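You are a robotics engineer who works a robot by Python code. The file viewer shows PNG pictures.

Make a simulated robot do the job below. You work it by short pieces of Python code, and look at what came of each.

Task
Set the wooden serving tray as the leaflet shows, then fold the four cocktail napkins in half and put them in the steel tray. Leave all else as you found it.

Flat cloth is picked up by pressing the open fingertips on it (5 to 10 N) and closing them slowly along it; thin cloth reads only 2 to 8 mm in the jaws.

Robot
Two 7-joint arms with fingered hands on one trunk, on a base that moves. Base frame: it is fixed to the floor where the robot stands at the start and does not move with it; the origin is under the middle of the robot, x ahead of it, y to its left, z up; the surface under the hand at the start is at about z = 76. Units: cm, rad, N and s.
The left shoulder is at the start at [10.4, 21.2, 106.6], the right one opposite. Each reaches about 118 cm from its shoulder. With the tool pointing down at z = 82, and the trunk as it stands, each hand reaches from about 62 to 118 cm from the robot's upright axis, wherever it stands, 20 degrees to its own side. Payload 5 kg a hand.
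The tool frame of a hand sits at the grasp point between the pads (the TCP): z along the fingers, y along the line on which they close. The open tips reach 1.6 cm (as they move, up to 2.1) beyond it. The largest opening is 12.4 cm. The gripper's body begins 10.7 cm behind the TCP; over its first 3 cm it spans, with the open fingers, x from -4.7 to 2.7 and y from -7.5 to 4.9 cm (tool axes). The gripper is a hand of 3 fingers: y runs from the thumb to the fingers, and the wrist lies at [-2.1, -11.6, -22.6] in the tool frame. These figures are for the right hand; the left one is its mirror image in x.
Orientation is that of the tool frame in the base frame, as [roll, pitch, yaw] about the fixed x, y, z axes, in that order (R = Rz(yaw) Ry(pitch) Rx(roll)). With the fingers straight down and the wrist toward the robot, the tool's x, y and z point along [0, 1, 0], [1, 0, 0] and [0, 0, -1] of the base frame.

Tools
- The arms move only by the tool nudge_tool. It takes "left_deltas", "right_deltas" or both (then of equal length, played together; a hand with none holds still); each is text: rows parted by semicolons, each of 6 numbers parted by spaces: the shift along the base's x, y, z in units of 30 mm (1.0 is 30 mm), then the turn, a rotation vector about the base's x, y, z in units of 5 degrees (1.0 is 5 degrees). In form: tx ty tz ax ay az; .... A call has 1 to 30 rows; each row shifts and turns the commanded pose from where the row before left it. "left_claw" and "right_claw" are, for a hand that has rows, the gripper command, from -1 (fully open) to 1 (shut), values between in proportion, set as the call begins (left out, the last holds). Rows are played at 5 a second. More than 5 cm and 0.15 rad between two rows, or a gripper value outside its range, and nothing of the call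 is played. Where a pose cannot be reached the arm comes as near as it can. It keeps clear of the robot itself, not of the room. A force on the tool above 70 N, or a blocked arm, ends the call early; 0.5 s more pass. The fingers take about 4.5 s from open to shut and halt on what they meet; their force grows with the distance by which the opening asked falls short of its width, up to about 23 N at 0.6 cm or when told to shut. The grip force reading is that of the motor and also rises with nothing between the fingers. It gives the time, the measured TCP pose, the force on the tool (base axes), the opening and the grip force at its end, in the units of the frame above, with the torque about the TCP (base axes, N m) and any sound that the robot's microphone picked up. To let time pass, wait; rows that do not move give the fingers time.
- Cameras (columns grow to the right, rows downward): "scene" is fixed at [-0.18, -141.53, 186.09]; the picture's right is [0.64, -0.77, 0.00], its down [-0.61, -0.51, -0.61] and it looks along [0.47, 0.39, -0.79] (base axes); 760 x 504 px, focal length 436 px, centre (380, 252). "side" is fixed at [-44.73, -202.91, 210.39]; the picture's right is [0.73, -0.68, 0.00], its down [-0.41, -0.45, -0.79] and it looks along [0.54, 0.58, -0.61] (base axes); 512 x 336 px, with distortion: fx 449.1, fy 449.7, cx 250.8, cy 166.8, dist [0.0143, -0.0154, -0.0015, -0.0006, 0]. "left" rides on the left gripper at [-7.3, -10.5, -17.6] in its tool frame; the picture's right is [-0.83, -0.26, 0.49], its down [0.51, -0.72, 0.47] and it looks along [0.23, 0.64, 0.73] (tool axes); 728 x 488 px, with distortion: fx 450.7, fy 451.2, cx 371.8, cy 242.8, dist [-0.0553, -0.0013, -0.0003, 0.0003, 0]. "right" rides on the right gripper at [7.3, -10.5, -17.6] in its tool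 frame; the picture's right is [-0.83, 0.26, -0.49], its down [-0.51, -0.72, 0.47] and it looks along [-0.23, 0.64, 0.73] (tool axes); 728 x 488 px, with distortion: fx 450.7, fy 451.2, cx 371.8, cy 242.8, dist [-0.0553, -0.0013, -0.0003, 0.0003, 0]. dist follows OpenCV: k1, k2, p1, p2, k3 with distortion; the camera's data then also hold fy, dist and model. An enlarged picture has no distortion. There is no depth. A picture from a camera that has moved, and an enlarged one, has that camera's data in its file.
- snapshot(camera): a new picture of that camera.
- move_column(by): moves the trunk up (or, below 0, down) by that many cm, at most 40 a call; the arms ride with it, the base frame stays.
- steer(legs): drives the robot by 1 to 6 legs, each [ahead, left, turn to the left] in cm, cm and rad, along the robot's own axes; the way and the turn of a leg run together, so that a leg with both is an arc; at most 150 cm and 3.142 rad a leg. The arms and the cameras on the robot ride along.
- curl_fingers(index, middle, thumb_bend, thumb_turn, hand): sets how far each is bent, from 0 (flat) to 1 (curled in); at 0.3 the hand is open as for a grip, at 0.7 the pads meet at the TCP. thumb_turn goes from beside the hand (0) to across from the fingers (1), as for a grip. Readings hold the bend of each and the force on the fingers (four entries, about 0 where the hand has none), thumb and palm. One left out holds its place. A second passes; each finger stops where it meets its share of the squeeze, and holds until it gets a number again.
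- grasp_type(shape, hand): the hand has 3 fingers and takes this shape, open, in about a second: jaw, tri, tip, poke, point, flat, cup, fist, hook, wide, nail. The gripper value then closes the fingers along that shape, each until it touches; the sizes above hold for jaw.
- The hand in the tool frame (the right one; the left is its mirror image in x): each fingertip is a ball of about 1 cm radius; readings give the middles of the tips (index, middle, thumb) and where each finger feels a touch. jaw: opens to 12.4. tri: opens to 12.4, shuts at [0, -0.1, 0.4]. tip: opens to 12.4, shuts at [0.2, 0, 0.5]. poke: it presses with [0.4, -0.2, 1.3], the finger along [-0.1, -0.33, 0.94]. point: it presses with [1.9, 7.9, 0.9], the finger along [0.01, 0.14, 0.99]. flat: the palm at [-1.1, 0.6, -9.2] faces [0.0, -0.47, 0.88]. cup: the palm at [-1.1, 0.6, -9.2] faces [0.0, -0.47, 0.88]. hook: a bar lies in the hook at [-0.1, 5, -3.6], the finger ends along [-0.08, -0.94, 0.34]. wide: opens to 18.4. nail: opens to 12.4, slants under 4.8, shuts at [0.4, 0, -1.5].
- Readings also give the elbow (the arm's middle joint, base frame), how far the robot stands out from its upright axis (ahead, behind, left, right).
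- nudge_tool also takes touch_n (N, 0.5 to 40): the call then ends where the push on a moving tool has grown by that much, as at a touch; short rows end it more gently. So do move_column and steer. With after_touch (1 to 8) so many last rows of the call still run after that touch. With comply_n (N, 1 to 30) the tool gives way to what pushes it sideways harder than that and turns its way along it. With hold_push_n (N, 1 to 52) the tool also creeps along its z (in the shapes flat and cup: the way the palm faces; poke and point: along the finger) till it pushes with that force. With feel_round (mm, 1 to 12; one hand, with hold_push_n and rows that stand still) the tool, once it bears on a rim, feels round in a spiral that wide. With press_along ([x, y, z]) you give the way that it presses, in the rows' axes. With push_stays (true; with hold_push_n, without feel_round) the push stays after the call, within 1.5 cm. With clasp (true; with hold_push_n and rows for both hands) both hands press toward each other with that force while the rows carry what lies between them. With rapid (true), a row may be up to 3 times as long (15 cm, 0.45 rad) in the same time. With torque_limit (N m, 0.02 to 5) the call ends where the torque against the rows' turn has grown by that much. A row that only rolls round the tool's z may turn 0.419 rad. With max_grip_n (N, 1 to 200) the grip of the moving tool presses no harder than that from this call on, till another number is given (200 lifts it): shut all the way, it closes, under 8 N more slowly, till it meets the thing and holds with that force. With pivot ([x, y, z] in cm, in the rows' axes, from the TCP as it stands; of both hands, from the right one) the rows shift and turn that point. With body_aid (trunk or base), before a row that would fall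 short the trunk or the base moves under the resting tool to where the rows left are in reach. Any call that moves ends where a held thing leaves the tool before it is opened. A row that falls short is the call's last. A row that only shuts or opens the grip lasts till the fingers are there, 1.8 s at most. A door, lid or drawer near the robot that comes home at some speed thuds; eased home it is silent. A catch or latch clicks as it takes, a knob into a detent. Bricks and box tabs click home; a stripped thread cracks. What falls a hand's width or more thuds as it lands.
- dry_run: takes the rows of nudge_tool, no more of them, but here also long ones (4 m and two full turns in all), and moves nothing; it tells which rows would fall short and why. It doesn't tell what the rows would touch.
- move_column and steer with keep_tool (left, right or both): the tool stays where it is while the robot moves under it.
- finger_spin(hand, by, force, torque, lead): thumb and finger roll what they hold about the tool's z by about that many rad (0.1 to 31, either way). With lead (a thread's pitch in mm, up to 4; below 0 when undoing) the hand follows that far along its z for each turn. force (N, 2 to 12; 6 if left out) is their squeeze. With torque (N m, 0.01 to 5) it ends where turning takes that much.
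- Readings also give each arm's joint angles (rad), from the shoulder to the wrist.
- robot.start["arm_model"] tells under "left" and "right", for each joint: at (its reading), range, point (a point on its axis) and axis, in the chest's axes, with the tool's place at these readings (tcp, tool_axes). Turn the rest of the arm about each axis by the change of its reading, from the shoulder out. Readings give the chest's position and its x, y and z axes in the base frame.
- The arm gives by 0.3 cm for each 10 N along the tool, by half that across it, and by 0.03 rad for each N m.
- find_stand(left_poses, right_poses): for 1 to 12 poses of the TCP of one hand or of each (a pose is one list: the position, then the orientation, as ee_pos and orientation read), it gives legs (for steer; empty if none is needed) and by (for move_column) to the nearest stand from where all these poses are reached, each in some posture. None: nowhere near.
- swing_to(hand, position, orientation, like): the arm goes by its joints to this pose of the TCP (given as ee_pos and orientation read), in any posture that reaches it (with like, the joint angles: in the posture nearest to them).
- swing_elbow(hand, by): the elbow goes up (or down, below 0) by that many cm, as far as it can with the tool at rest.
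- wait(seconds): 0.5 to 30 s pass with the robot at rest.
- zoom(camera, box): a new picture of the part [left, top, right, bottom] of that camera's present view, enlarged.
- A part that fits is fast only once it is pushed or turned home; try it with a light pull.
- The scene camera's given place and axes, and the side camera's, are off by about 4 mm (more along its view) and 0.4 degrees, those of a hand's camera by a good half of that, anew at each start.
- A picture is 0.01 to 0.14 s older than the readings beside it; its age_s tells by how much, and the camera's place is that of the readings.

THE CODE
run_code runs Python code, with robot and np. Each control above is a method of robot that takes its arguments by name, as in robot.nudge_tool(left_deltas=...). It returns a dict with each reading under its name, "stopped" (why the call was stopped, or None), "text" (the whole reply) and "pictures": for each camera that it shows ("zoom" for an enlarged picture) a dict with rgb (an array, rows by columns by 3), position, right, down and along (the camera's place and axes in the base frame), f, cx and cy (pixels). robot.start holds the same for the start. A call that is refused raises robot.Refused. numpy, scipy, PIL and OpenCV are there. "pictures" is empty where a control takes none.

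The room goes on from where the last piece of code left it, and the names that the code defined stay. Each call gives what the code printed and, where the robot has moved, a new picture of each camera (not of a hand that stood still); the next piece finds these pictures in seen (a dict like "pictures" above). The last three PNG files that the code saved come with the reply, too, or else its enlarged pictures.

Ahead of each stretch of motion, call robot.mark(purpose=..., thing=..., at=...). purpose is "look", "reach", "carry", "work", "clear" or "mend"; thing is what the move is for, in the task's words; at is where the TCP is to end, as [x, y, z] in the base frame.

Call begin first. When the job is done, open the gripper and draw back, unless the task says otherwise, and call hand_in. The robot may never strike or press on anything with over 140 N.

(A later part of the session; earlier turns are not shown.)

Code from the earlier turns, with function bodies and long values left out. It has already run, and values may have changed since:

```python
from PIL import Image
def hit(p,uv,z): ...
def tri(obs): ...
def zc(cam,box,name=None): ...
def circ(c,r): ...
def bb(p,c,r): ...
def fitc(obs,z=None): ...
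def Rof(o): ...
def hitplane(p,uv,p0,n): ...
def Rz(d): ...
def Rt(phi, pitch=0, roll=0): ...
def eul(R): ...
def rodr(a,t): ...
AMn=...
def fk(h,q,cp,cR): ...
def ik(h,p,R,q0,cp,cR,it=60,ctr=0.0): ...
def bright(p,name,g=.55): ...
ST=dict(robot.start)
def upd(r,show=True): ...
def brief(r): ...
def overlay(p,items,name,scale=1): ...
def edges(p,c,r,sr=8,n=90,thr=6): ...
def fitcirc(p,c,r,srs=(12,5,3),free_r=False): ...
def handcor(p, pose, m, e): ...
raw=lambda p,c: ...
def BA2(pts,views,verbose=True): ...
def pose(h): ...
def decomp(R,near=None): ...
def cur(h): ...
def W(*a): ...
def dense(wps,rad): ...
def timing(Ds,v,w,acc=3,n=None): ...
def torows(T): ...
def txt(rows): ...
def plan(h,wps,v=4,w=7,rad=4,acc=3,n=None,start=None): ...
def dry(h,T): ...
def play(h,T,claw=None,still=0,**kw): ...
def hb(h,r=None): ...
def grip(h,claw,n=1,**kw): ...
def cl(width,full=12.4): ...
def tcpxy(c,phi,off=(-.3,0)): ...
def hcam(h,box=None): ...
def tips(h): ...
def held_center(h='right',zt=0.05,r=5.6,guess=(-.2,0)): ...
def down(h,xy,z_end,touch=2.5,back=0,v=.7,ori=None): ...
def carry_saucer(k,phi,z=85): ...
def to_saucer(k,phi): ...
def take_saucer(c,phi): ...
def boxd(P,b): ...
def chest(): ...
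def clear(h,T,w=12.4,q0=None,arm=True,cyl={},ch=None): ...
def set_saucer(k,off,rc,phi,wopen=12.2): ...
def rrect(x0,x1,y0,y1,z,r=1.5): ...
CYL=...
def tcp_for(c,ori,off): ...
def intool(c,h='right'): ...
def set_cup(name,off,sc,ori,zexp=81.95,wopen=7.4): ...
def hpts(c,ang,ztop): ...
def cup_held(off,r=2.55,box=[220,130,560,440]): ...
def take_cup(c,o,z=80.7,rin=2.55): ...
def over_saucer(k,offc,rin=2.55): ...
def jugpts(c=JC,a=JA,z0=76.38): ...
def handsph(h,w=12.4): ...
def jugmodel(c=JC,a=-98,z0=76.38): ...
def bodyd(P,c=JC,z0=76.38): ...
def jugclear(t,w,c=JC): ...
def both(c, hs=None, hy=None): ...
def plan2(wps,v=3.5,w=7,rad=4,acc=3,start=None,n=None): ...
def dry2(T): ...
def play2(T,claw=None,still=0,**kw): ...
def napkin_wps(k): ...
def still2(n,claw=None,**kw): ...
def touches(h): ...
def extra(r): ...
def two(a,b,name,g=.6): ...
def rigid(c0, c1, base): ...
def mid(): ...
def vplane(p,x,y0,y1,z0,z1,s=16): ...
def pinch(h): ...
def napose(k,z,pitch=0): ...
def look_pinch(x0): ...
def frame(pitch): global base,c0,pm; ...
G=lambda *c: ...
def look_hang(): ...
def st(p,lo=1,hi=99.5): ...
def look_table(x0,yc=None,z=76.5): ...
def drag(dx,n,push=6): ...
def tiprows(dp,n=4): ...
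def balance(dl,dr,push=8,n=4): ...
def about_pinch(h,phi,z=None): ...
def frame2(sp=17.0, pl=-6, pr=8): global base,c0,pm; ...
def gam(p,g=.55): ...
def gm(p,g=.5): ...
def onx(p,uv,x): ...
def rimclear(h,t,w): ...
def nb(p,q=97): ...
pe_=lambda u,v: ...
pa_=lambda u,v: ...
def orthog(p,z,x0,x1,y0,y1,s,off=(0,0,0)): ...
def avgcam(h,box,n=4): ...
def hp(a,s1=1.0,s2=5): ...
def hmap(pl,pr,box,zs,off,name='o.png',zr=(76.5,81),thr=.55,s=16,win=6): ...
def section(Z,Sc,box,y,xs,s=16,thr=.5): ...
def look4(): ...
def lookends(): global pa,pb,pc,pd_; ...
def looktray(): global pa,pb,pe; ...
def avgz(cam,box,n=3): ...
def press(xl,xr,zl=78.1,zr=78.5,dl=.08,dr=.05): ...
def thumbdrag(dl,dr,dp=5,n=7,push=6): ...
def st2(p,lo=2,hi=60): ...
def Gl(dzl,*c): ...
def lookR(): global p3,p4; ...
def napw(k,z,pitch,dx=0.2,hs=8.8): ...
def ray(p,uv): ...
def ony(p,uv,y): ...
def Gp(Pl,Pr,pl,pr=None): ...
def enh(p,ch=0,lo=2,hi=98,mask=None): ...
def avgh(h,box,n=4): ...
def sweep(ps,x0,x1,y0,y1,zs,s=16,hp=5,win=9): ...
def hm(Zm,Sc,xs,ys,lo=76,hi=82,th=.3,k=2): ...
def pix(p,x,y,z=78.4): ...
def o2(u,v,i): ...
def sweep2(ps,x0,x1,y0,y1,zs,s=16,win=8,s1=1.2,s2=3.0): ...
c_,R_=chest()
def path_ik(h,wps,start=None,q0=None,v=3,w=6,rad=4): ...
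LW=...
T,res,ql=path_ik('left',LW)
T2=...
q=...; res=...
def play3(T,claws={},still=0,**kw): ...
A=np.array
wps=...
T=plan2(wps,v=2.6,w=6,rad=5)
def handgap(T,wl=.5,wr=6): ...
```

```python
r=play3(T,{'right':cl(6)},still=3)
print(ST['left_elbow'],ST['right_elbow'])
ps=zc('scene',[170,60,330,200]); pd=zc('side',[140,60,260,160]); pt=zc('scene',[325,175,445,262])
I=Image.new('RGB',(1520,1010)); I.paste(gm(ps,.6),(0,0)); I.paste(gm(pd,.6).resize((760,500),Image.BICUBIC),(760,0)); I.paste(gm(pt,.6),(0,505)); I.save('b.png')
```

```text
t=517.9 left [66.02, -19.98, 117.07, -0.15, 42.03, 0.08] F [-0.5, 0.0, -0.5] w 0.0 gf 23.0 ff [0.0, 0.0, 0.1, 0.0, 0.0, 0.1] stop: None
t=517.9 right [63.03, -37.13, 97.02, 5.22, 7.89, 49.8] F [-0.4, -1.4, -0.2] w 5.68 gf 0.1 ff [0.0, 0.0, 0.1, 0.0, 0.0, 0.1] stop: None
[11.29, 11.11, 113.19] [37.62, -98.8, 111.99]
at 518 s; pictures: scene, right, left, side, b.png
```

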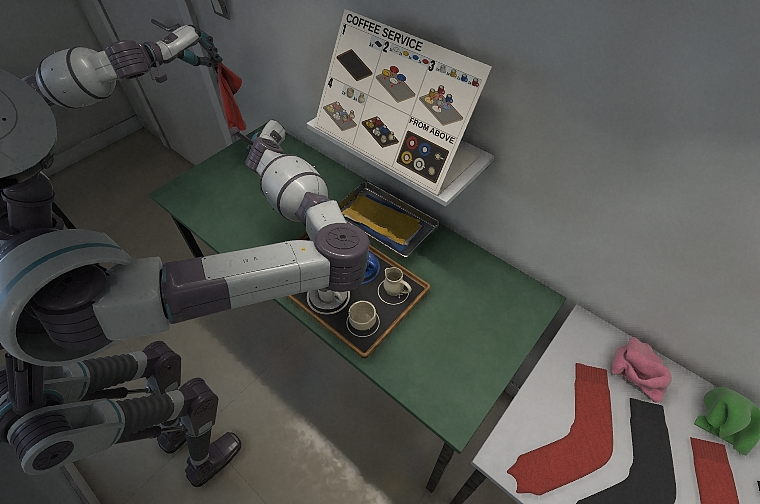

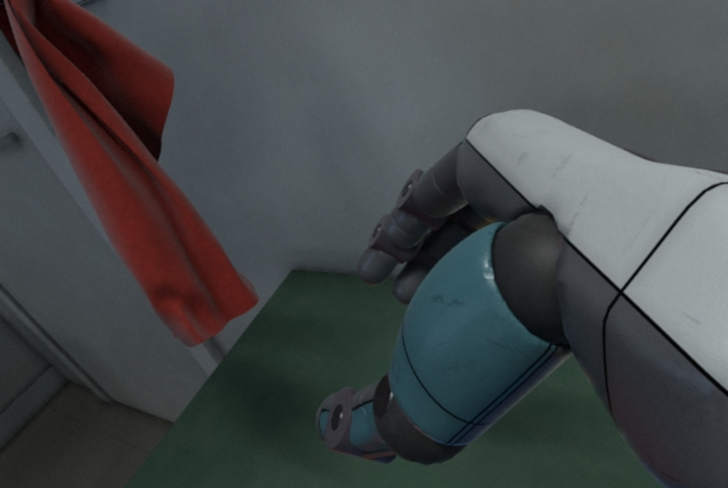

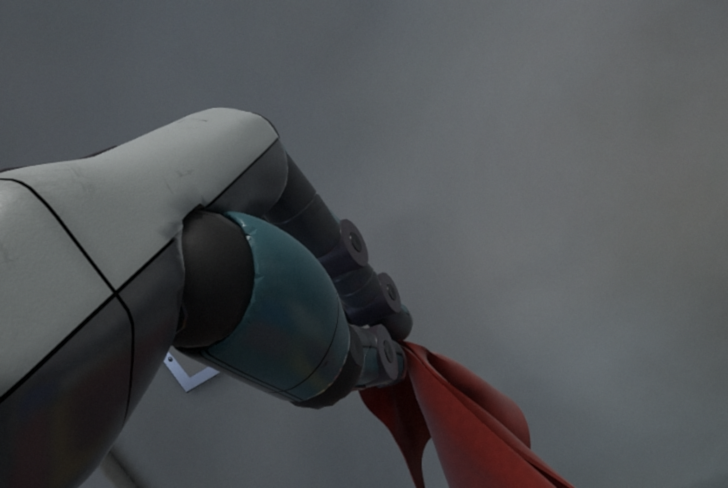

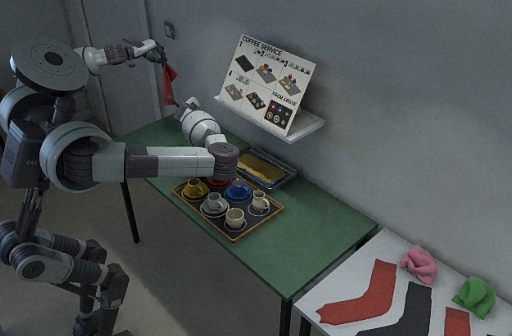

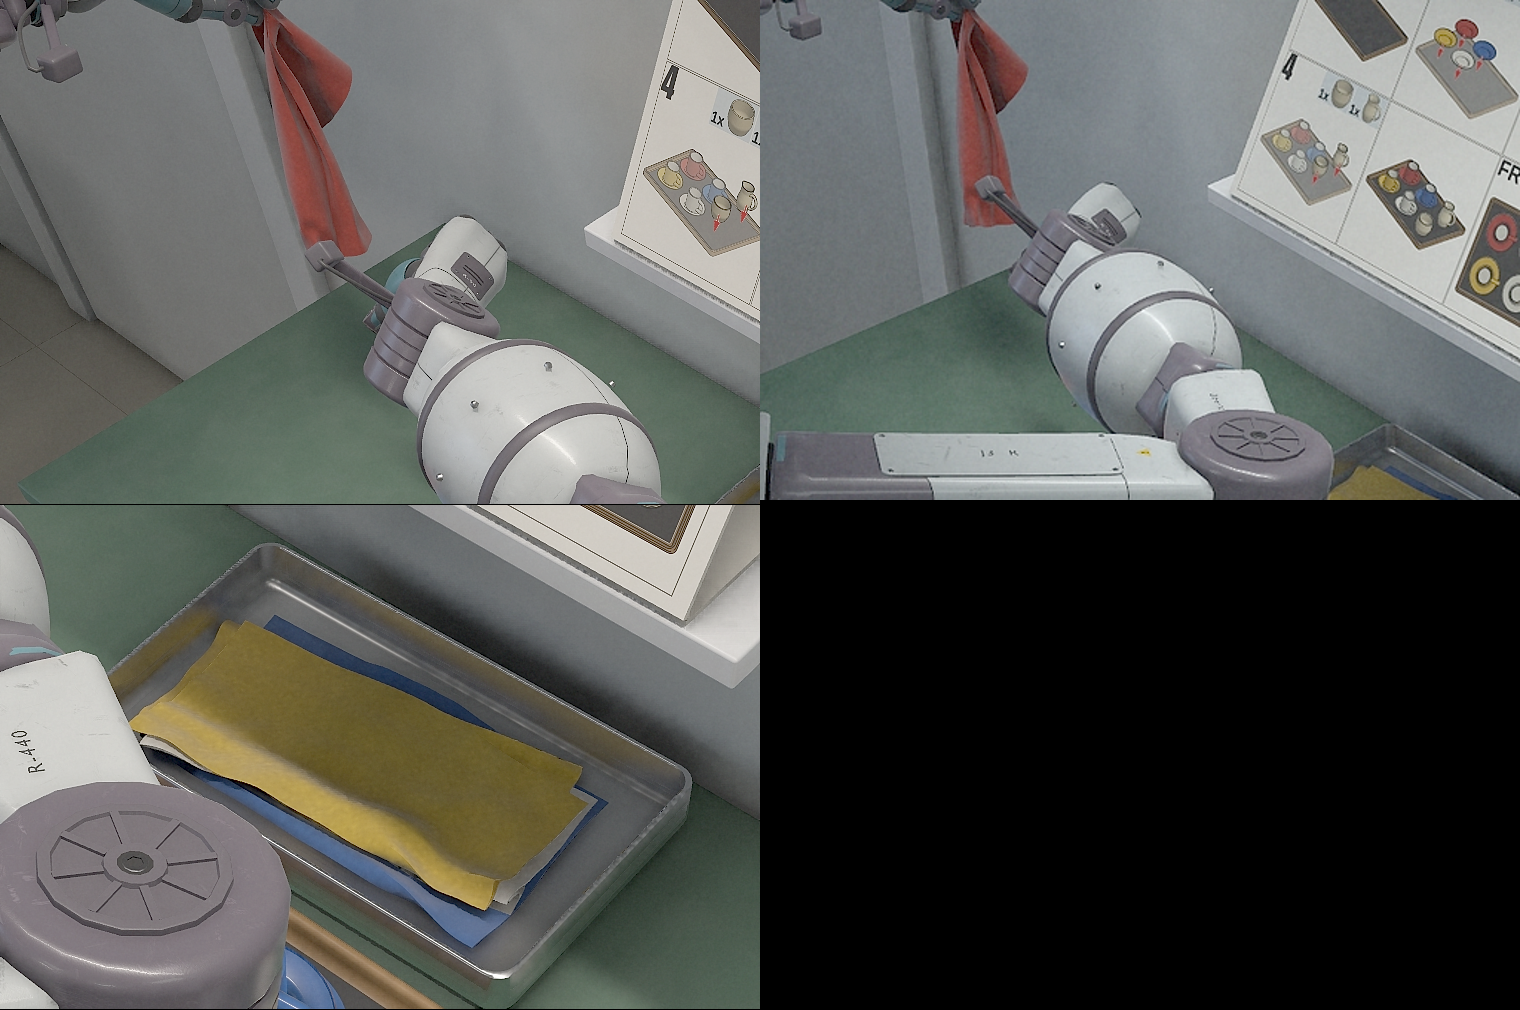

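```python
ps=avgz('scene',[205,90,265,145]); pd=avgz('side',[150,72,190,112]); hr=avgh('right',[110,190,300,370]); hr0=avgh('right',[0,0,300,370])
I=Image.new('RGB',(1520,1010)); I.paste(gm(ps,.7),(0,0)); I.paste(gm(pd,.7).resize((768,504),Image.BICUBIC),(760,0)); I.paste(nb(hr,99),(0,505)); I.paste(nb(hr0,99),(760,505)); I.save('b.png'); print(pd['rgb'].shape,hr['position'])
```

```text
(333, 512, 3) [ 50.96681761 -46.87690923 112.28682362]
at 520 s; pictures: b.png
```

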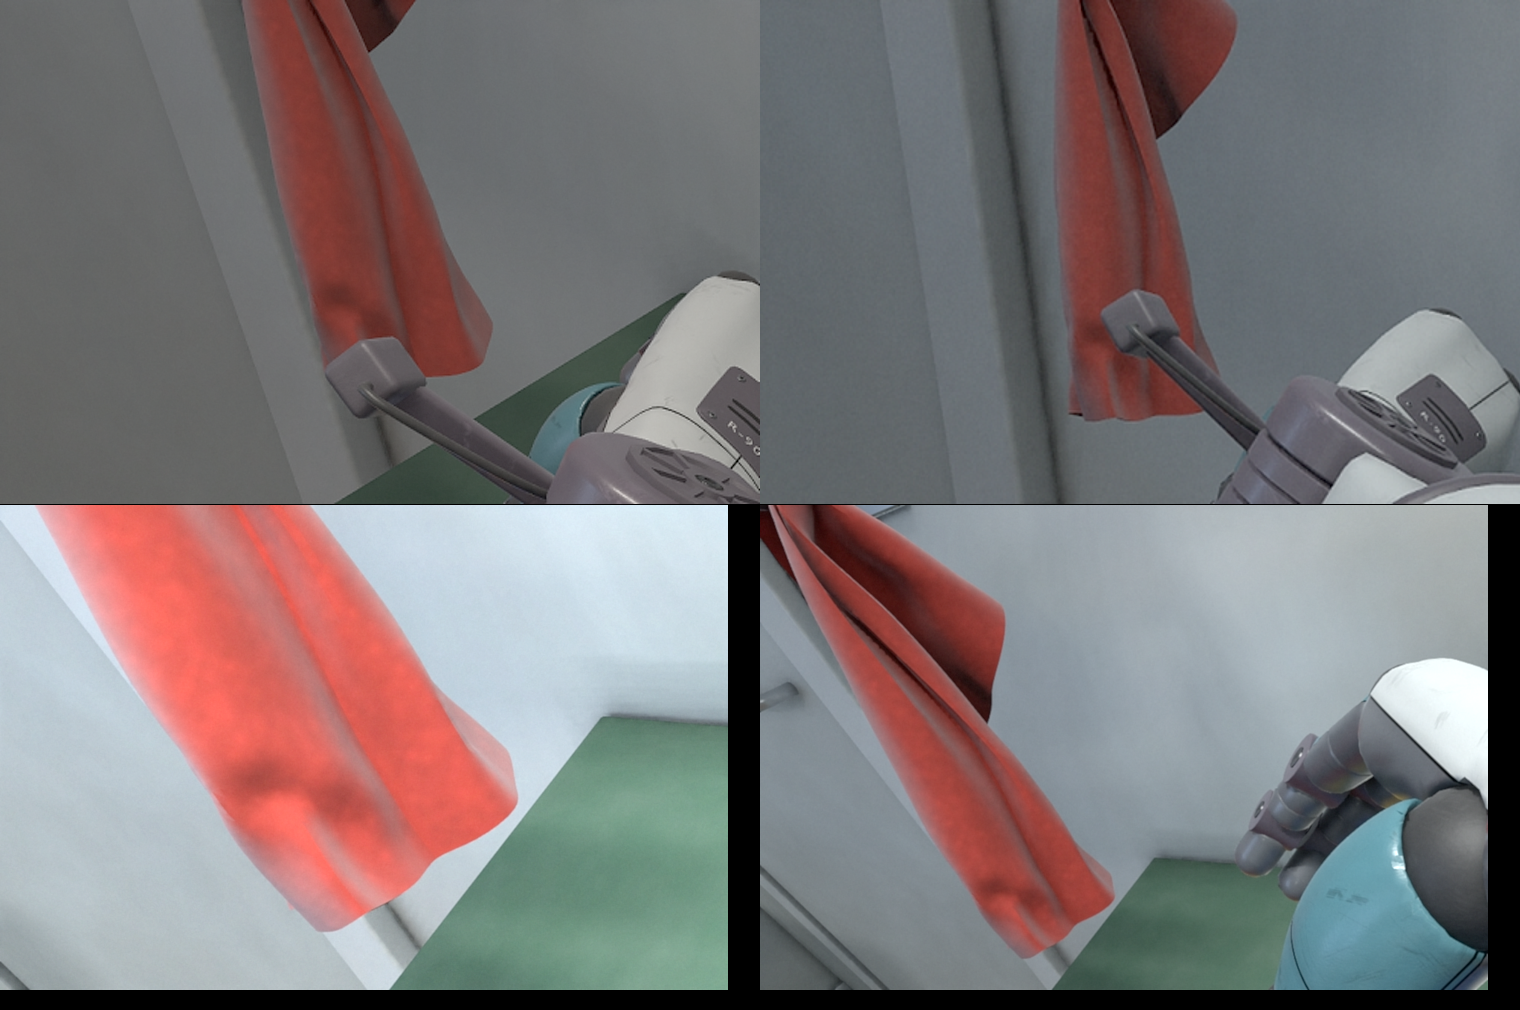

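```python
kx=512/768; kv=333/504
print('far end',tri([(ps,(489,345)),(hr,(517,790-505))]))
print('near end',tri([(pd,((1088-760)*kx,420*kv)),(hr,(325,930-505))]))
print('dimple',tri([(ps,(340,300)),(pd,((1090-760)*kx,330*kv)),(hr,(262,780-505))]))
for ph in(-60,-90,-120,60,100):
  for pt in(10,30,50):
    for xy in((66,-20),(62,-16)):
      T,res,q=path_ik('left',[A([xy[0],xy[1],117,ph,pt,0])]); print(ph,pt,xy,res,q.round(2))
```

```text
far end (array([ 65.14085461, -27.71957768,  96.17253642]), [array([-0. ,  0.1]), array([-0.3, -0.6])])
near end (array([ 61.59505927, -23.33249661,  94.4592442 ]), [array([0.5, 0.2]), array([-1.4, -0.3])])
dimple (array([ 60.8278154 , -26.17088229, 100.05692203]), [array([-0.8, -5.9]), array([ 4.4, -0. ]), array([-9.3, 14.9])])
-60 10 (66, -20) {'jmargin': 0.34, 'ikerr': 0.0} [ 1.83  1.02 -0.82  1.51  1.85 -1.4  -0.57]
-60 10 (62, -16) {'jmargin': 0.34, 'ikerr': 0.0} [ 1.77  1.12 -0.77  1.57  1.91 -1.41 -0.6 ]
-60 30 (66, -20) {'jmargin': 0.34, 'ikerr': 0.0} [ 1.58  1.1  -0.63  1.57  2.08 -1.13 -0.74]
-60 30 (62, -16) {'jmargin': 0.34, 'ikerr': 0.0} [ 1.5   1.21 -0.58  1.61  2.18 -1.13 -0.79]
-60 50 (66, -20) {'jmargin': 0.34, 'ikerr': 0.0} [ 1.24  1.02 -0.29  1.59  2.27 -0.99 -0.94]
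-60 50 (62, -16) {'jmargin': 0.34, 'ikerr': 0.0} [ 1.11  1.1  -0.17  1.63  2.35 -1.02 -0.98]
-90 10 (66, -20) {'jmargin': 0.27, 'ikerr': 0.0} [ 1.92  0.87 -0.88  1.23  2.05 -1.74 -1.06]
-90 10 (62, -16) {'jmargin': 0.25, 'ikerr': 0.0} [ 1.88  0.97 -0.84  1.31  2.1  -1.76 -1.06]
-90 30 (66, -20) {'jmargin': 0.29, 'ikerr': 0.0} [ 1.71  0.83 -0.58  1.17  2.19 -1.72 -1.09]
-90 30 (62, -16) {'jmargin': 0.27, 'ikerr': 0.0} [ 1.64  0.92 -0.53  1.24  2.24 -1.74 -1.08]
-90 50 (66, -20) {'jmargin': 0.29, 'ikerr': 0.0} [ 1.51  0.71 -0.25  1.12  2.27 -1.71 -1.07]
-90 50 (62, -16) {'jmargin': 0.26, 'ikerr': 0.0} [ 1.44  0.78 -0.18  1.19  2.32 -1.74 -1.05]
-120 10 (66, -20) {'wall': (3.5, 23, 16), 'jmargin': 0.02, 'ikerr': 0.0} [ 2.22  0.76 -1.42  0.95  2.36 -1.99 -1.61]
-120 10 (62, -16) {'jmargin': 0.02, 'ikerr': 0.0} [ 2.23  0.88 -1.43  1.07  2.39 -1.99 -1.6 ]
-120 30 (66, -20) {'wall': (0.5, 23, 16), 'jmargin': 0.02, 'ikerr': 0.046} [ 2.28  0.75 -1.74  0.82  2.84 -1.99 -1.7 ]
-120 30 (62, -16) {'wall': (4.5, 23, 16), 'jmargin': 0.02, 'ikerr': 0.041} [ 2.3   0.86 -1.76  0.94  2.84 -1.99 -1.7 ]
-120 50 (66, -20) {'wall': (-1.2, 23, 16), 'jmargin': 0.02, 'ikerr': 0.126} [ 1.94  0.76 -1.15  0.83  2.84 -1.99 -1.44]
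-120 50 (62, -16) {'wall': (2.8, 23, 16), 'jmargin': 0.02, 'ikerr': 0.128} [ 1.88  0.87 -1.08  0.95  2.84 -1.99 -1.4 ]
60 10 (66, -20) {'jmargin': 0.04, 'ikerr': 0.0} [ 2.38  0.88 -1.6   1.81  0.98 -1.97  1.76]
60 10 (62, -16) {'jmargin': 0.03, 'ikerr': 0.0} [ 2.38  0.99 -1.59  1.91  0.98 -1.98  1.73]
60 30 (66, -20) {'jmargin': 0.02, 'ikerr': 0.0} [ 2.54  0.81 -1.93  1.93  0.79 -1.99  1.91]
60 30 (62, -16) {'jmargin': 0.02, 'ikerr': 0.0} [ 2.59  0.93 -1.96  2.04  0.77 -1.99  1.9 ]
60 50 (66, -20) {'jmargin': 0.03, 'ikerr': 0.0} [ 1.3   0.37 -0.47  1.99 -0.87 -1.87  0.71]
60 50 (62, -16) {'jmargin': 0.03, 'ikerr': 0.0} [ 1.23  0.43 -0.38  2.11 -0.83 -1.86  0.66]
100 10 (66, -20) {'jmargin': 0.02, 'ikerr': 0.0} [ 2.73  0.57 -2.24  1.5   1.58 -1.99  2.36]
100 10 (62, -16) {'jmargin': 0.02, 'ikerr': 0.0} [ 2.8   0.67 -2.27  1.63  1.57 -1.99  2.38]
100 30 (66, -20) {'jmargin': 0.02, 'ikerr': 0.001} [ 2.79  0.33 -2.53  1.49  1.6  -1.99  2.38]
100 30 (62, -16) {'jmargin': 0.02, 'ikerr': 0.007} [ 2.85  0.43 -2.55  1.63  1.56 -1.99  2.42]
100 50 (66, -20) {'jmargin': 0.03, 'ikerr': 0.0} [ 1.4  -0.15 -0.07  1.48 -1.8  -1.81  0.76]
100 50 (62, -16) {'jmargin': 0.03, 'ikerr': 0.0} [ 1.33 -0.11 -0.04  1.63 -1.78 -1.75  0.69]
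at 520 s; pictures: none, as the robot has not moved
```

```python
T=plan('left',[A([66,-19,118,-95,22,0])],v=2,w=6.5)
print(len(T),clear('left',T,.5,cyl=CYL)); print(dry('left',T))
robot.mark(purpose='mend',thing='red cocktail napkin (turn a corner toward the right hand)',at=[66,-19,118])
r=play('left',T,still=4)
def lookb(sb=[200,55,275,145],db=[145,55,195,115],rb=[60,120,360,420]):
    global ps,pd,hr,hr0
    ps=avgz('scene',sb,2); pd=avgz('side',db,2); hr=avgh('right',rb,2); hr0=hcam('left')
    I=Image.new('RGB',(1520,1010)); I.paste(gm(ps,.7),(0,0)); I.paste(gm(pd,.7).resize((768,500),Image.BICUBIC),(760,0)); I.paste(nb(hr,99),(0,505)); I.paste(nb(hr0,99),(760,505)); I.save('b.png')
lookb()
```

```text
18 {'jmargin': 0.19, 'ikerr': 0.0}
every row is in reach
left fingertips at the last pose, as now bent (base frame): [[65.0, -19.5, 117.7], [67.5, -19.6, 117.7], [66.2, -18.2, 117.1]]
t=524.2 left [65.94, -19.0, 118.04, -95.03, 22.21, -0.19] F [-0.1, 0.1, 0.2] w 0.0 gf 22.4 ff [0.0, 0.0, 0.0, 0.0, 0.1, 0.1] stop: None
at 525 s; pictures: scene, left, side, b.png
```

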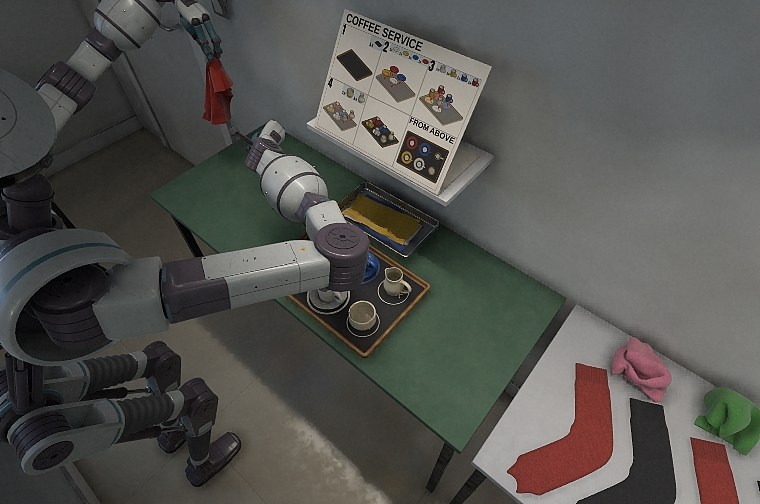

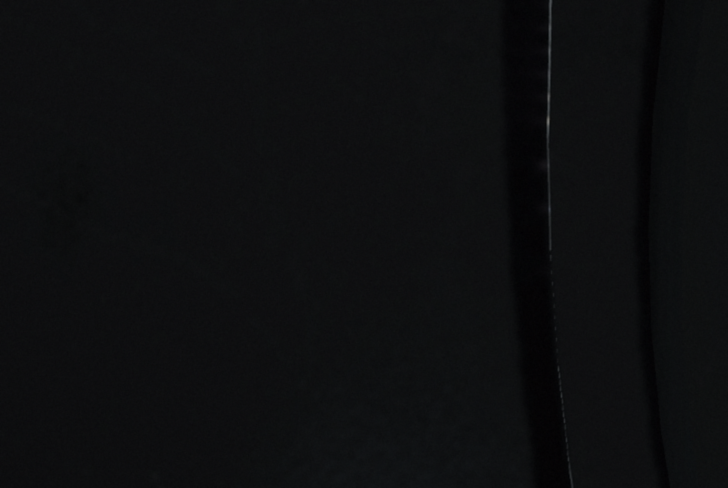

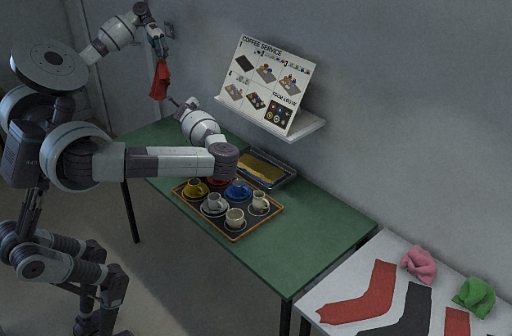

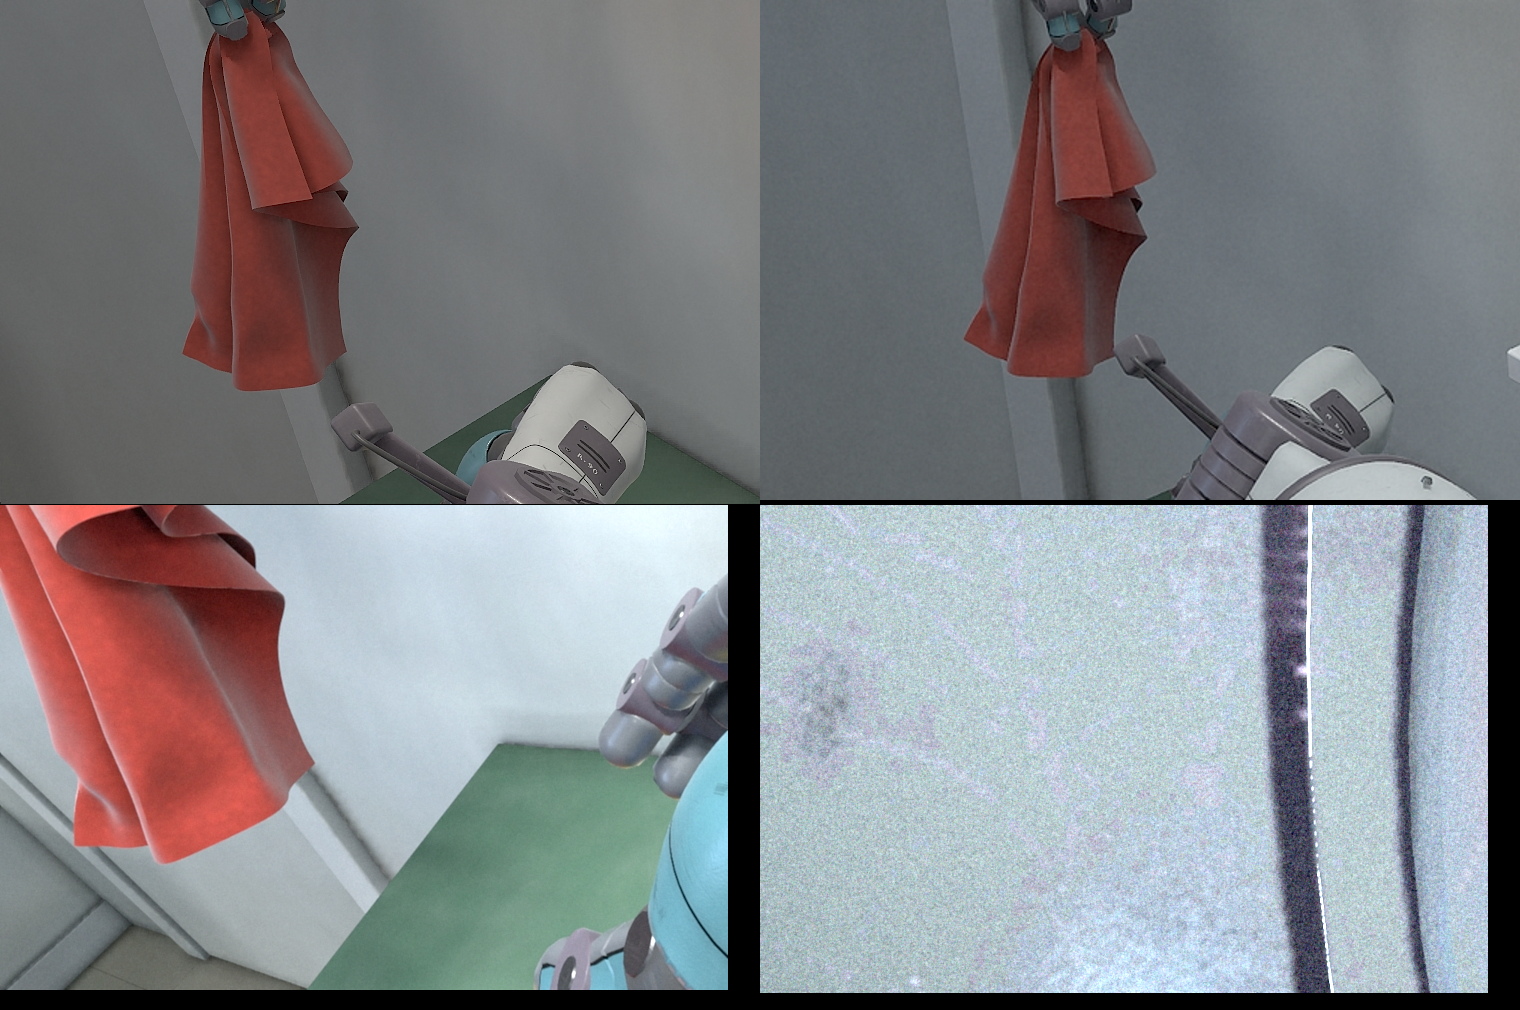

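```python
ps=avgz('scene',[210,92,245,130]); pd=avgz('side',[150,76,178,104]); hr=avgh('right',[130,170,260,340])
I=Image.new('RGB',(1520,1010)); I.paste(gm(ps,.7),(0,0)); I.paste(gm(pd,.7).resize((768,500),Image.BICUBIC),(760,0)); I.paste(nb(hr,99),(0,505)); I.save('b.png')
print(ST['left_joint angles'],ST['left_contact_force'],ST.get('left_torque'))
```

```text
[1.885, 0.85, -0.827, 1.1, 2.225, -1.789, -1.171] [-0.1, 0.1, 0.2] None
at 529 s; pictures: b.png
```

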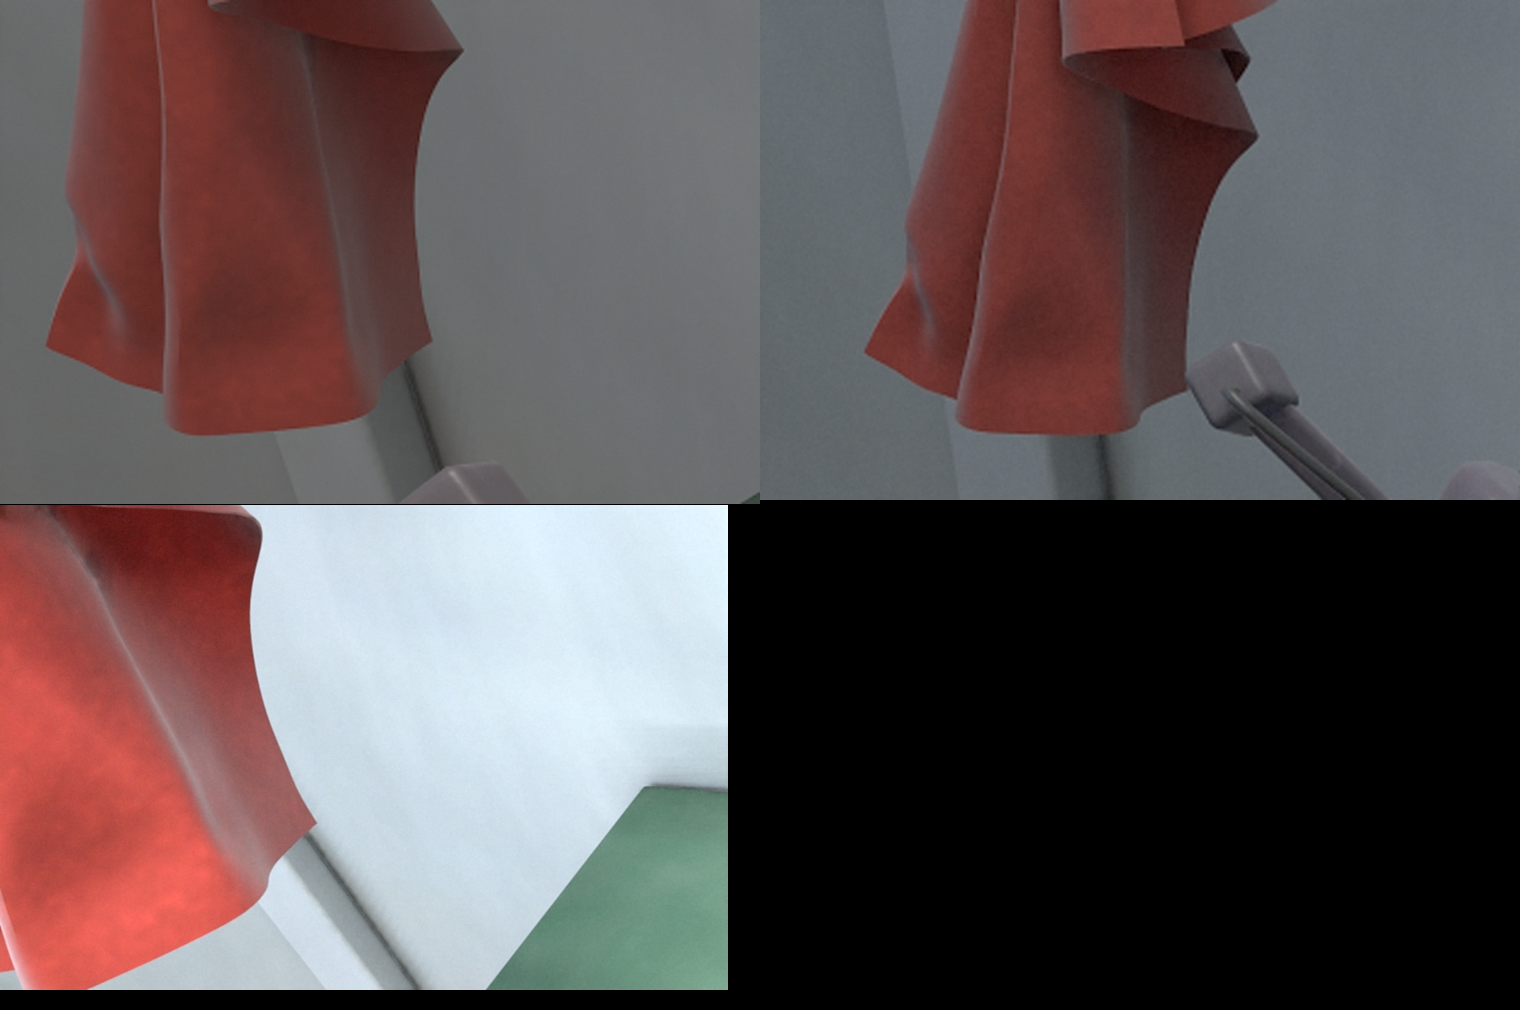

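```python
kx=512/768; kv=333/500
def t3(a,b,c):
    obs=[(p,uv) for p,uv in((ps,a),(pd,b and ((b[0]-760)*kx,b[1]*kv)),(hr,c and (c[0],c[1]-505))) if uv]
    X,e=tri(obs); return X.round(1),[x.tolist() for x in e]
print('B',t3((432,342),(1187,391),(317,823)),t3((432,342),None,(317,823)),t3((432,342),(1187,391),None),t3(None,(1187,391),(317,823)))
print('crease',t3((372,410),(1136,428),(262,897)))
print('bend',t3((463,50),(1258,136),(262,530)))
print('left',t3((47,346),(865,352),None))
for p,uv in((ps,(432,342)),(pd,(427*kx,391*kv)),(hr,(317,318))): print(ray(p,uv)[1].round(2))
print(pinch('left'))
```

```text
B (array([ 66.5, -17.2,  94.7]), [[3.3, -3.0], [3.1, -3.5], [-4.9, 10.7]]) (array([ 65.6, -19. ,  95.9]), [[6.8, -1.9], [-6.5, 3.9]]) (array([ 66.8, -16.4,  94.1]), [[-0.3, -0.4], [0.1, -0.1]]) (array([ 69.6, -11.9,  91.5]), [[0.8, -4.7], [1.9, 6.2]])
crease (array([ 63.1, -19.5,  95.6]), [[4.8, -6.7], [0.2, -2.3], [-2.0, 11.9]])
bend (array([ 68.9, -18.9, 102.7]), [[3.3, 1.1], [2.0, -1.1], [-6.5, 2.5]])
left (array([ 57.7, -14.2,  97.9]), [[0.3, -0.1], [-0.3, -0.3]])
[[ 0.4   0.74 -0.55]]
[[ 0.45  0.76 -0.47]]
[[ 0.42  0.78 -0.46]]
[ 65.50564498 -18.84214728 117.4852539 ]
at 529 s; pictures: none, as the robot has not moved
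```

```python
def camgap(h,t,q):
    # distance of the hand camera from the forearm axis
    _,_,J,_=fk(h,q,*chest()); R=Rt(*t[3:6]); c=t[:3]+R@A([7.3 if h=='right' else -7.3,-10.5,-17.6])
    f=np.linspace(0.1,1,19); P=J[5]+(J[3]-J[5])*f[:,None]; rr=np.interp(f,[.15,.3,.45,.6,.8,1.],[5,7.5,8.5,7.5,5.5,7])
    return round(float((np.linalg.norm(P-c,axis=1)-rr).min()),1)
print('left now',camgap('left',cur('left'),A(ST['left_joint angles'])))
for B in([66,-17,96],[57,-14,96],[55,-6,96]):
  for ph in(50,70,90):
    for ro in(45,60):
      for pt in(0,20):
        tg=A([*B,ph,pt,ro]); pre=tg.copy(); pre[:3]-=Rt(ph,pt,ro)[:,2]*7
        T,res,q=path_ik('right',[pre,tg]); 
        print(B,ph,ro,pt,{k:(v[0] if isinstance(v,tuple) else v) for k,v in res.items()},q.round(1),camgap('right',tg,q))
```

```text
left now -4.4
Traceback (most recent call last):
  File "code217", line 11, in <module>
    tg=A([*B,ph,pt,ro]); pre=tg.copy(); pre[:3]-=Rt(ph,pt,ro)[:,2]*7
                                        ^^^^^^^^^^^^^^^^^^^^^^^^^^^^
numpy._core._exceptions._UFuncOutputCastingError: Cannot cast ufunc 'subtract' output from dtype('float64') to dtype('int64') with casting rule 'same_kind'
at 529 s; pictures: none, as the robot has not moved
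```

```python
A=lambda x: np.array(x,float)
for B in([66,-17,96],[57,-12,96]):
  for ph in(50,70,90):
    for ro in(45,60):
      for pt in(0,20):
        tg=A([*B,ph,pt,ro]); pre=tg.copy(); pre[:3]-=Rt(ph,pt,ro)[:,2]*7
        T,res,q=path_ik('right',[pre,tg]); 
        print(B,ph,ro,pt,{k:(v[0] if isinstance(v,tuple) else v) for k,v in res.items()},q.round(1),camgap('right',tg,q))
```

```text
[66, -17, 96] 50 45 0 {'shelf': -3.3, 'leaflet': -2.4, 'wall': 5.7, 'br1': 1.6, 'jmargin': 0.34, 'ikerr': 0.0} [ 1.8 -0.1 -1.2  0.9  1.8 -1.   0.1] 6.9
[66, -17, 96] 50 45 20 {'shelf': -1.2, 'leaflet': -1.5, 'br1': 3.7, 'jmargin': 0.27, 'ikerr': 0.0} [ 2.2 -0.  -2.1  1.1  0.4  0.5  2.1] 6.2
[66, -17, 96] 50 60 0 {'shelf': -4.5, 'leaflet': -2.4, 'wall': 3.2, 'br1': -0.6, 'jmargin': 0.29, 'ikerr': 0.0} [ 1.7 -0.1 -1.   0.8  1.9 -1.1  0. ] 6.5
[66, -17, 96] 50 60 20 {'shelf': -5.5, 'leaflet': -3.7, 'wall': 5.0, 'br1': -1.0, 'jmargin': 0.34, 'ikerr': 0.0} [ 2.  -0.  -2.   0.9  0.4  0.8  2.2] 5.2
[66, -17, 96] 70 45 0 {'shelf': -4.9, 'leaflet': -3.8, 'wall': -1.7, 'br1': -0.2, 'jmargin': 0.02, 'ikerr': 0.201} [ 1.9 -0.4 -1.   0.1  1.9 -1.4 -0.6] 7.4
[66, -17, 96] 70 45 20 {'shelf': -3.4, 'leaflet': -3.7, 'wall': 0.1, 'br1': 1.2, 'jmargin': 0.19, 'ikerr': 0.0} [ 2.  -0.2 -1.9  0.5 -0.1  1.1  2.3] 3.2
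[66, -17, 96] 70 60 0 {'shelf': -5.4, 'leaflet': -2.7, 'wall': -4.9, 'br1': -1.7, 'jmargin': 0.02, 'ikerr': 0.162} [ 1.9 -0.4 -0.9  0.1  2.  -1.5 -0.5] 6.7
[66, -17, 96] 70 60 20 {'shelf': -6.0, 'leaflet': -5.4, 'wall': -3.8, 'br1': -2.3, 'jmargin': 0.14, 'ikerr': 0.132} [ 1.9 -0.3 -1.9  0.4  0.1  1.3  2.3] 2.6
[66, -17, 96] 90 45 0 {'shelf': -5.2, 'leaflet': -4.2, 'wall': -6.0, 'br1': -0.9, 'jmargin': 0.02, 'ikerr': 0.308} [ 1.9 -0.4 -1.1  0.1  2.  -1.7 -0.7] 7.6
[66, -17, 96] 90 45 20 {'shelf': -4.1, 'leaflet': -4.8, 'wall': -6.0, 'br1': 0.0, 'jmargin': 0.02, 'ikerr': 0.236} [ 1.9 -0.4 -1.9  0.1 -0.   1.6  2.2] 3.4
[66, -17, 96] 90 60 0 {'shelf': -4.9, 'leaflet': -2.7, 'wall': -6.0, 'br1': -1.8, 'jmargin': 0.11, 'ikerr': 0.404} [ 1.8 -0.3 -1.   0.4  2.  -1.7 -0.5] 9.6
[66, -17, 96] 90 60 20 {'shelf': -6.9, 'leaflet': -5.5, 'wall': -6.0, 'br1': -2.7, 'jmargin': 0.02, 'ikerr': 0.375} [ 1.9 -0.4 -2.   0.1  0.1  1.8  2.3] 4.4
[57, -12, 96] 50 45 0 {'shelf': 1.9, 'leaflet': 2.5, 'jmargin': 0.38, 'ikerr': 0.0} [ 1.8 -0.  -1.3  1.2  1.7 -0.8  0.4] 7.8
[57, -12, 96] 50 45 20 {'shelf': 4.1, 'leaflet': 4.2, 'jmargin': 0.33, 'ikerr': 0.0} [ 2.2 -0.  -2.1  1.3  0.7  0.3  1.8] 7.0
[57, -12, 96] 50 60 0 {'shelf': 0.0, 'leaflet': 1.6, 'br1': 4.4, 'jmargin': 0.35, 'ikerr': 0.0} [ 1.6 -0.  -1.2  1.1  1.9 -0.9  0.2] 7.4
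[57, -12, 96] 50 60 20 {'shelf': 0.5, 'leaflet': 1.4, 'br1': 5.1, 'jmargin': 0.38, 'ikerr': 0.0} [ 2.1 -0.  -2.   1.2  0.5  0.5  2. ] 6.0
[57, -12, 96] 70 45 0 {'shelf': -0.7, 'leaflet': 0.4, 'br1': 4.1, 'jmargin': 0.17, 'ikerr': 0.0} [ 1.8 -0.2 -1.2  0.8  1.9 -1.2 -0.2] 5.6
[57, -12, 96] 70 45 20 {'shelf': 1.1, 'leaflet': 0.9, 'br1': 5.9, 'jmargin': 0.28, 'ikerr': 0.0} [ 2.1 -0.1 -2.   0.9  0.1  0.8  2.2] 5.1
[57, -12, 96] 70 60 0 {'shelf': -1.8, 'leaflet': 0.2, 'wall': 3.7, 'br1': 2.4, 'jmargin': 0.04, 'ikerr': 0.0} [ 1.7 -0.3 -1.   0.6  2.  -1.3 -0.2] 5.1
[57, -12, 96] 70 60 20 {'shelf': -2.0, 'leaflet': -1.1, 'wall': 4.7, 'br1': 2.5, 'jmargin': 0.17, 'ikerr': 0.0} [ 1.9 -0.2 -1.9  0.7  0.1  1.1  2.3] 3.5
[57, -12, 96] 90 45 0 {'shelf': -1.8, 'leaflet': -1.0, 'wall': 1.4, 'br1': 2.7, 'jmargin': 0.06, 'ikerr': 0.308} [ 1.9 -0.3 -1.1  0.4  2.  -1.5 -0.5] 7.6
[57, -12, 96] 90 45 20 {'shelf': -0.8, 'leaflet': -0.9, 'wall': 1.6, 'br1': 4.1, 'jmargin': 0.02, 'ikerr': 0.153} [ 1.9 -0.4 -1.6  0.3 -0.4  1.4  2.2] 0.7
[57, -12, 96] 90 60 0 {'shelf': -2.4, 'leaflet': -0.6, 'wall': -2.1, 'br1': 1.6, 'jmargin': 0.12, 'ikerr': 0.381} [ 1.8 -0.3 -1.1  0.4  2.  -1.6 -0.4] 12.6
[57, -12, 96] 90 60 20 {'shelf': -3.5, 'leaflet': -2.3, 'wall': -1.9, 'br1': 1.2, 'jmargin': 0.02, 'ikerr': 0.391} [ 1.9 -0.4 -1.9  0.1  0.   1.7  2.3] 9.7
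at 529 s; pictures: none, as the robot has not moved
```

```python
s0=zc('scene',[0,0,760,504]); print([hit(s0,uv,76.35).round(0) for uv in[(268,123),(152,195)]])
for P in([66,-19,117],[62,-12,115],[68,-12,110]):
  for ph in(50,70,90):
    for pt in(22,40,55):
        tg=A([*P,ph,pt,0]); T,res,q=path_ik('left',[tg]); 
        print(P,ph,pt,{k:(v[0] if isinstance(v,tuple) else v) for k,v in res.items()},q.round(1),camgap('left',tg,q))
for B in([63,-18,93],):
  for ph,ro,pt in[(-30,60,0),(-45,60,0),(-60,60,0),(-45,80,0),(-60,80,0),(-45,60,-15),(-60,60,-15),(110,-50,0),(110,-70,0),(90,-60,0),(125,-60,0),(90,-60,20)]:
        tg=A([*B,ph,pt,ro]); pre=tg.copy(); pre[:3]-=Rt(ph,pt,ro)[:,2]*9
        T,res,q=path_ik('right',[pre,tg]); 
        print(B,ph,ro,pt,{k:(v[0] if isinstance(v,tuple) else v) for k,v in res.items()},q.round(1),camgap('right',tg,q))
```

```text
[array([87., -7., 76.]), array([33., -7., 76.])]
[66, -19, 117] 50 22 {'jmargin': 0.03, 'ikerr': 0.0} [ 2.1  0.9 -1.3  2.   0.6 -2.   1.5] 9.1
[66, -19, 117] 50 40 {'jmargin': 0.02, 'ikerr': 0.0} [ 2.2  0.9 -1.6  2.1  0.4 -2.   1.7] 9.2
[66, -19, 117] 50 55 {'jmargin': 0.17, 'ikerr': 0.0} [ 1.3  0.6 -0.6  2.1 -0.6 -1.8  0.9] 8.5
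[66, -19, 117] 70 22 {'jmargin': 0.02, 'ikerr': 0.0} [ 2.6  0.8 -2.   1.8  1.  -2.   2. ] 9.1
[66, -19, 117] 70 40 {'jmargin': 0.02, 'ikerr': 0.0} [ 2.7  0.6 -2.3  1.9  1.  -2.   2.2] 9.0
[66, -19, 117] 70 55 {'jmargin': 0.05, 'ikerr': 0.0} [ 1.3  0.3 -0.4  1.9 -1.2 -1.8  0.7] 8.0
[66, -19, 117] 90 22 {'jmargin': 0.02, 'ikerr': 0.0} [ 2.7  0.5 -2.3  1.6  1.4 -2.   2.3] 8.8
[66, -19, 117] 90 40 {'jmargin': 0.02, 'ikerr': 0.004} [ 2.8  0.3 -2.5  1.6  1.4 -2.   2.4] 8.8
[66, -19, 117] 90 55 {'jmargin': 0.03, 'ikerr': 0.0} [ 1.3 -0.  -0.2  1.6 -1.6 -1.7  0.7] 8.2
[62, -12, 115] 50 22 {'jmargin': 0.06, 'ikerr': 0.0} [ 1.9  1.1 -1.1  2.1  0.5 -1.9  1.4] 9.1
[62, -12, 115] 50 40 {'jmargin': 0.04, 'ikerr': 0.0} [ 1.6  1.  -0.9  2.2  0.  -2.   1.3] 8.9
[62, -12, 115] 50 55 {'jmargin': 0.21, 'ikerr': 0.0} [ 1.2  0.8 -0.6  2.2 -0.5 -1.8  1. ] 8.8
[62, -12, 115] 70 22 {'jmargin': 0.02, 'ikerr': 0.0} [ 2.6  0.9 -2.   1.9  0.9 -2.   2. ] 9.1
[62, -12, 115] 70 40 {'jmargin': 0.02, 'ikerr': 0.0} [ 2.8  0.8 -2.4  2.   0.8 -2.   2.2] 9.0
[62, -12, 115] 70 55 {'jmargin': 0.05, 'ikerr': 0.0} [ 1.2  0.4 -0.4  2.  -1.  -1.8  0.7] 8.1
[62, -12, 115] 90 22 {'jmargin': 0.02, 'ikerr': 0.0} [ 2.8  0.7 -2.3  1.7  1.3 -2.   2.3] 8.8
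[62, -12, 115] 90 40 {'jmargin': 0.02, 'ikerr': 0.04} [ 2.8  0.5 -2.5  1.8  1.3 -2.   2.4] 8.9
[62, -12, 115] 90 55 {'jmargin': 0.04, 'ikerr': 0.0} [ 1.2  0.1 -0.1  1.8 -1.6 -1.7  0.7] 8.2
[68, -12, 110] 50 22 {'jmargin': 0.15, 'ikerr': 0.0} [ 1.8  1.  -1.1  1.9  0.4 -1.9  1.4] 9.2
[68, -12, 110] 50 40 {'jmargin': 0.16, 'ikerr': 0.0} [ 1.5  0.9 -0.8  2.  -0.1 -1.9  1.2] 9.1
[68, -12, 110] 50 55 {'jmargin': 0.22, 'ikerr': 0.0} [ 1.1  0.7 -0.5  2.  -0.6 -1.6  1. ] 9.1
[68, -12, 110] 70 22 {'jmargin': 0.02, 'ikerr': 0.0} [ 2.3  0.9 -1.7  1.8  0.7 -2.   1.9] 9.2
[68, -12, 110] 70 40 {'jmargin': 0.03, 'ikerr': 0.0} [ 1.3  0.4 -0.3  1.8 -0.8 -1.9  0.8] 8.2
[68, -12, 110] 70 55 {'jmargin': 0.18, 'ikerr': 0.0} [ 1.2  0.4 -0.4  1.8 -1.  -1.8  0.9] 8.6
[68, -12, 110] 90 22 {'jmargin': 0.02, 'ikerr': 0.0} [ 2.6  0.7 -2.2  1.6  1.2 -2.   2.2] 8.9
[68, -12, 110] 90 40 {'jmargin': 0.03, 'ikerr': 0.0} [ 1.3 -0.  -0.   1.6 -1.4 -1.8  0.8] 8.3
[68, -12, 110] 90 55 {'jmargin': 0.08, 'ikerr': 0.0} [ 1.2  0.1 -0.2  1.6 -1.5 -1.7  0.9] 8.5
[63, -18, 93] -30 60 0 {'ycup': 3.2, 'wcup': 4.3, 'yh': 4.5, 'jmargin': 0.33, 'ikerr': 0.0} [ 1.2 -0.1 -1.1  1.6 -0.2 -1.3  2.1] 10.0
[63, -18, 93] -45 60 0 {'ycup': 3.5, 'wcup': 4.1, 'yh': 4.5, 'jmargin': 0.19, 'ikerr': 0.0} [ 1.2 -0.2 -1.1  1.6 -0.5 -1.4  2.2] 9.7
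[63, -18, 93] -60 60 0 {'ycup': 3.3, 'wcup': 4.0, 'yh': 4.5, 'jmargin': 0.04, 'ikerr': 0.0} [ 1.1 -0.4 -1.   1.4 -0.7 -1.6  2.3] 9.4
[63, -18, 93] -45 80 0 {'ycup': 4.4, 'wcup': 4.5, 'jmargin': 0.16, 'ikerr': 0.0} [ 1.  -0.2 -0.9  1.5 -0.9 -1.1  2.5] 9.5
[63, -18, 93] -60 80 0 {'ycup': 5.1, 'wcup': 4.2, 'jmargin': 0.06, 'ikerr': 0.0} [ 1.  -0.3 -1.   1.4 -1.1 -1.3  2.6] 9.0
[63, -18, 93] -45 60 -15 {'ycup': 3.4, 'wcup': 4.2, 'yh': 4.4, 'jmargin': 0.19, 'ikerr': 0.0} [ 1.2 -0.2 -1.   1.6 -0.3 -1.5  2.3] 9.6
[63, -18, 93] -60 60 -15 {'ycup': 3.4, 'wcup': 4.3, 'yh': 4.5, 'jmargin': 0.05, 'ikerr': 0.0} [ 1.1 -0.4 -1.   1.5 -0.6 -1.6  2.4] 9.2
[63, -18, 93] 110 -50 0 {'shelf': 4.3, 'leaflet': 5.2, 'jmargin': 0.51, 'ikerr': 0.0} [ 1.8  0.1 -1.5  1.6  0.9 -0.6 -0.6] 6.5
[63, -18, 93] 110 -70 0 {'shelf': 5.2, 'jmargin': 0.56, 'ikerr': 0.0} [ 1.8  0.2 -1.6  1.6  0.2 -0.5 -0.2] 7.4
[63, -18, 93] 90 -60 0 {'jmargin': 0.42, 'ikerr': 0.0} [ 1.8  0.  -1.6  1.6  0.2 -0.9  0.1] 7.2
[63, -18, 93] 125 -60 0 {'shelf': 3.6, 'leaflet': 4.5, 'jmargin': 0.58, 'ikerr': 0.0} [ 1.8  0.2 -1.6  1.5  1.2 -0.4 -1.1] 7.0
[63, -18, 93] 90 -60 20 {'jmargin': 0.51, 'ikerr': 0.0} [ 1.7  0.1 -1.6  1.7 -0.1 -0.8  0.4] 8.3
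at 533 s; pictures: 1103_zoom.png
```

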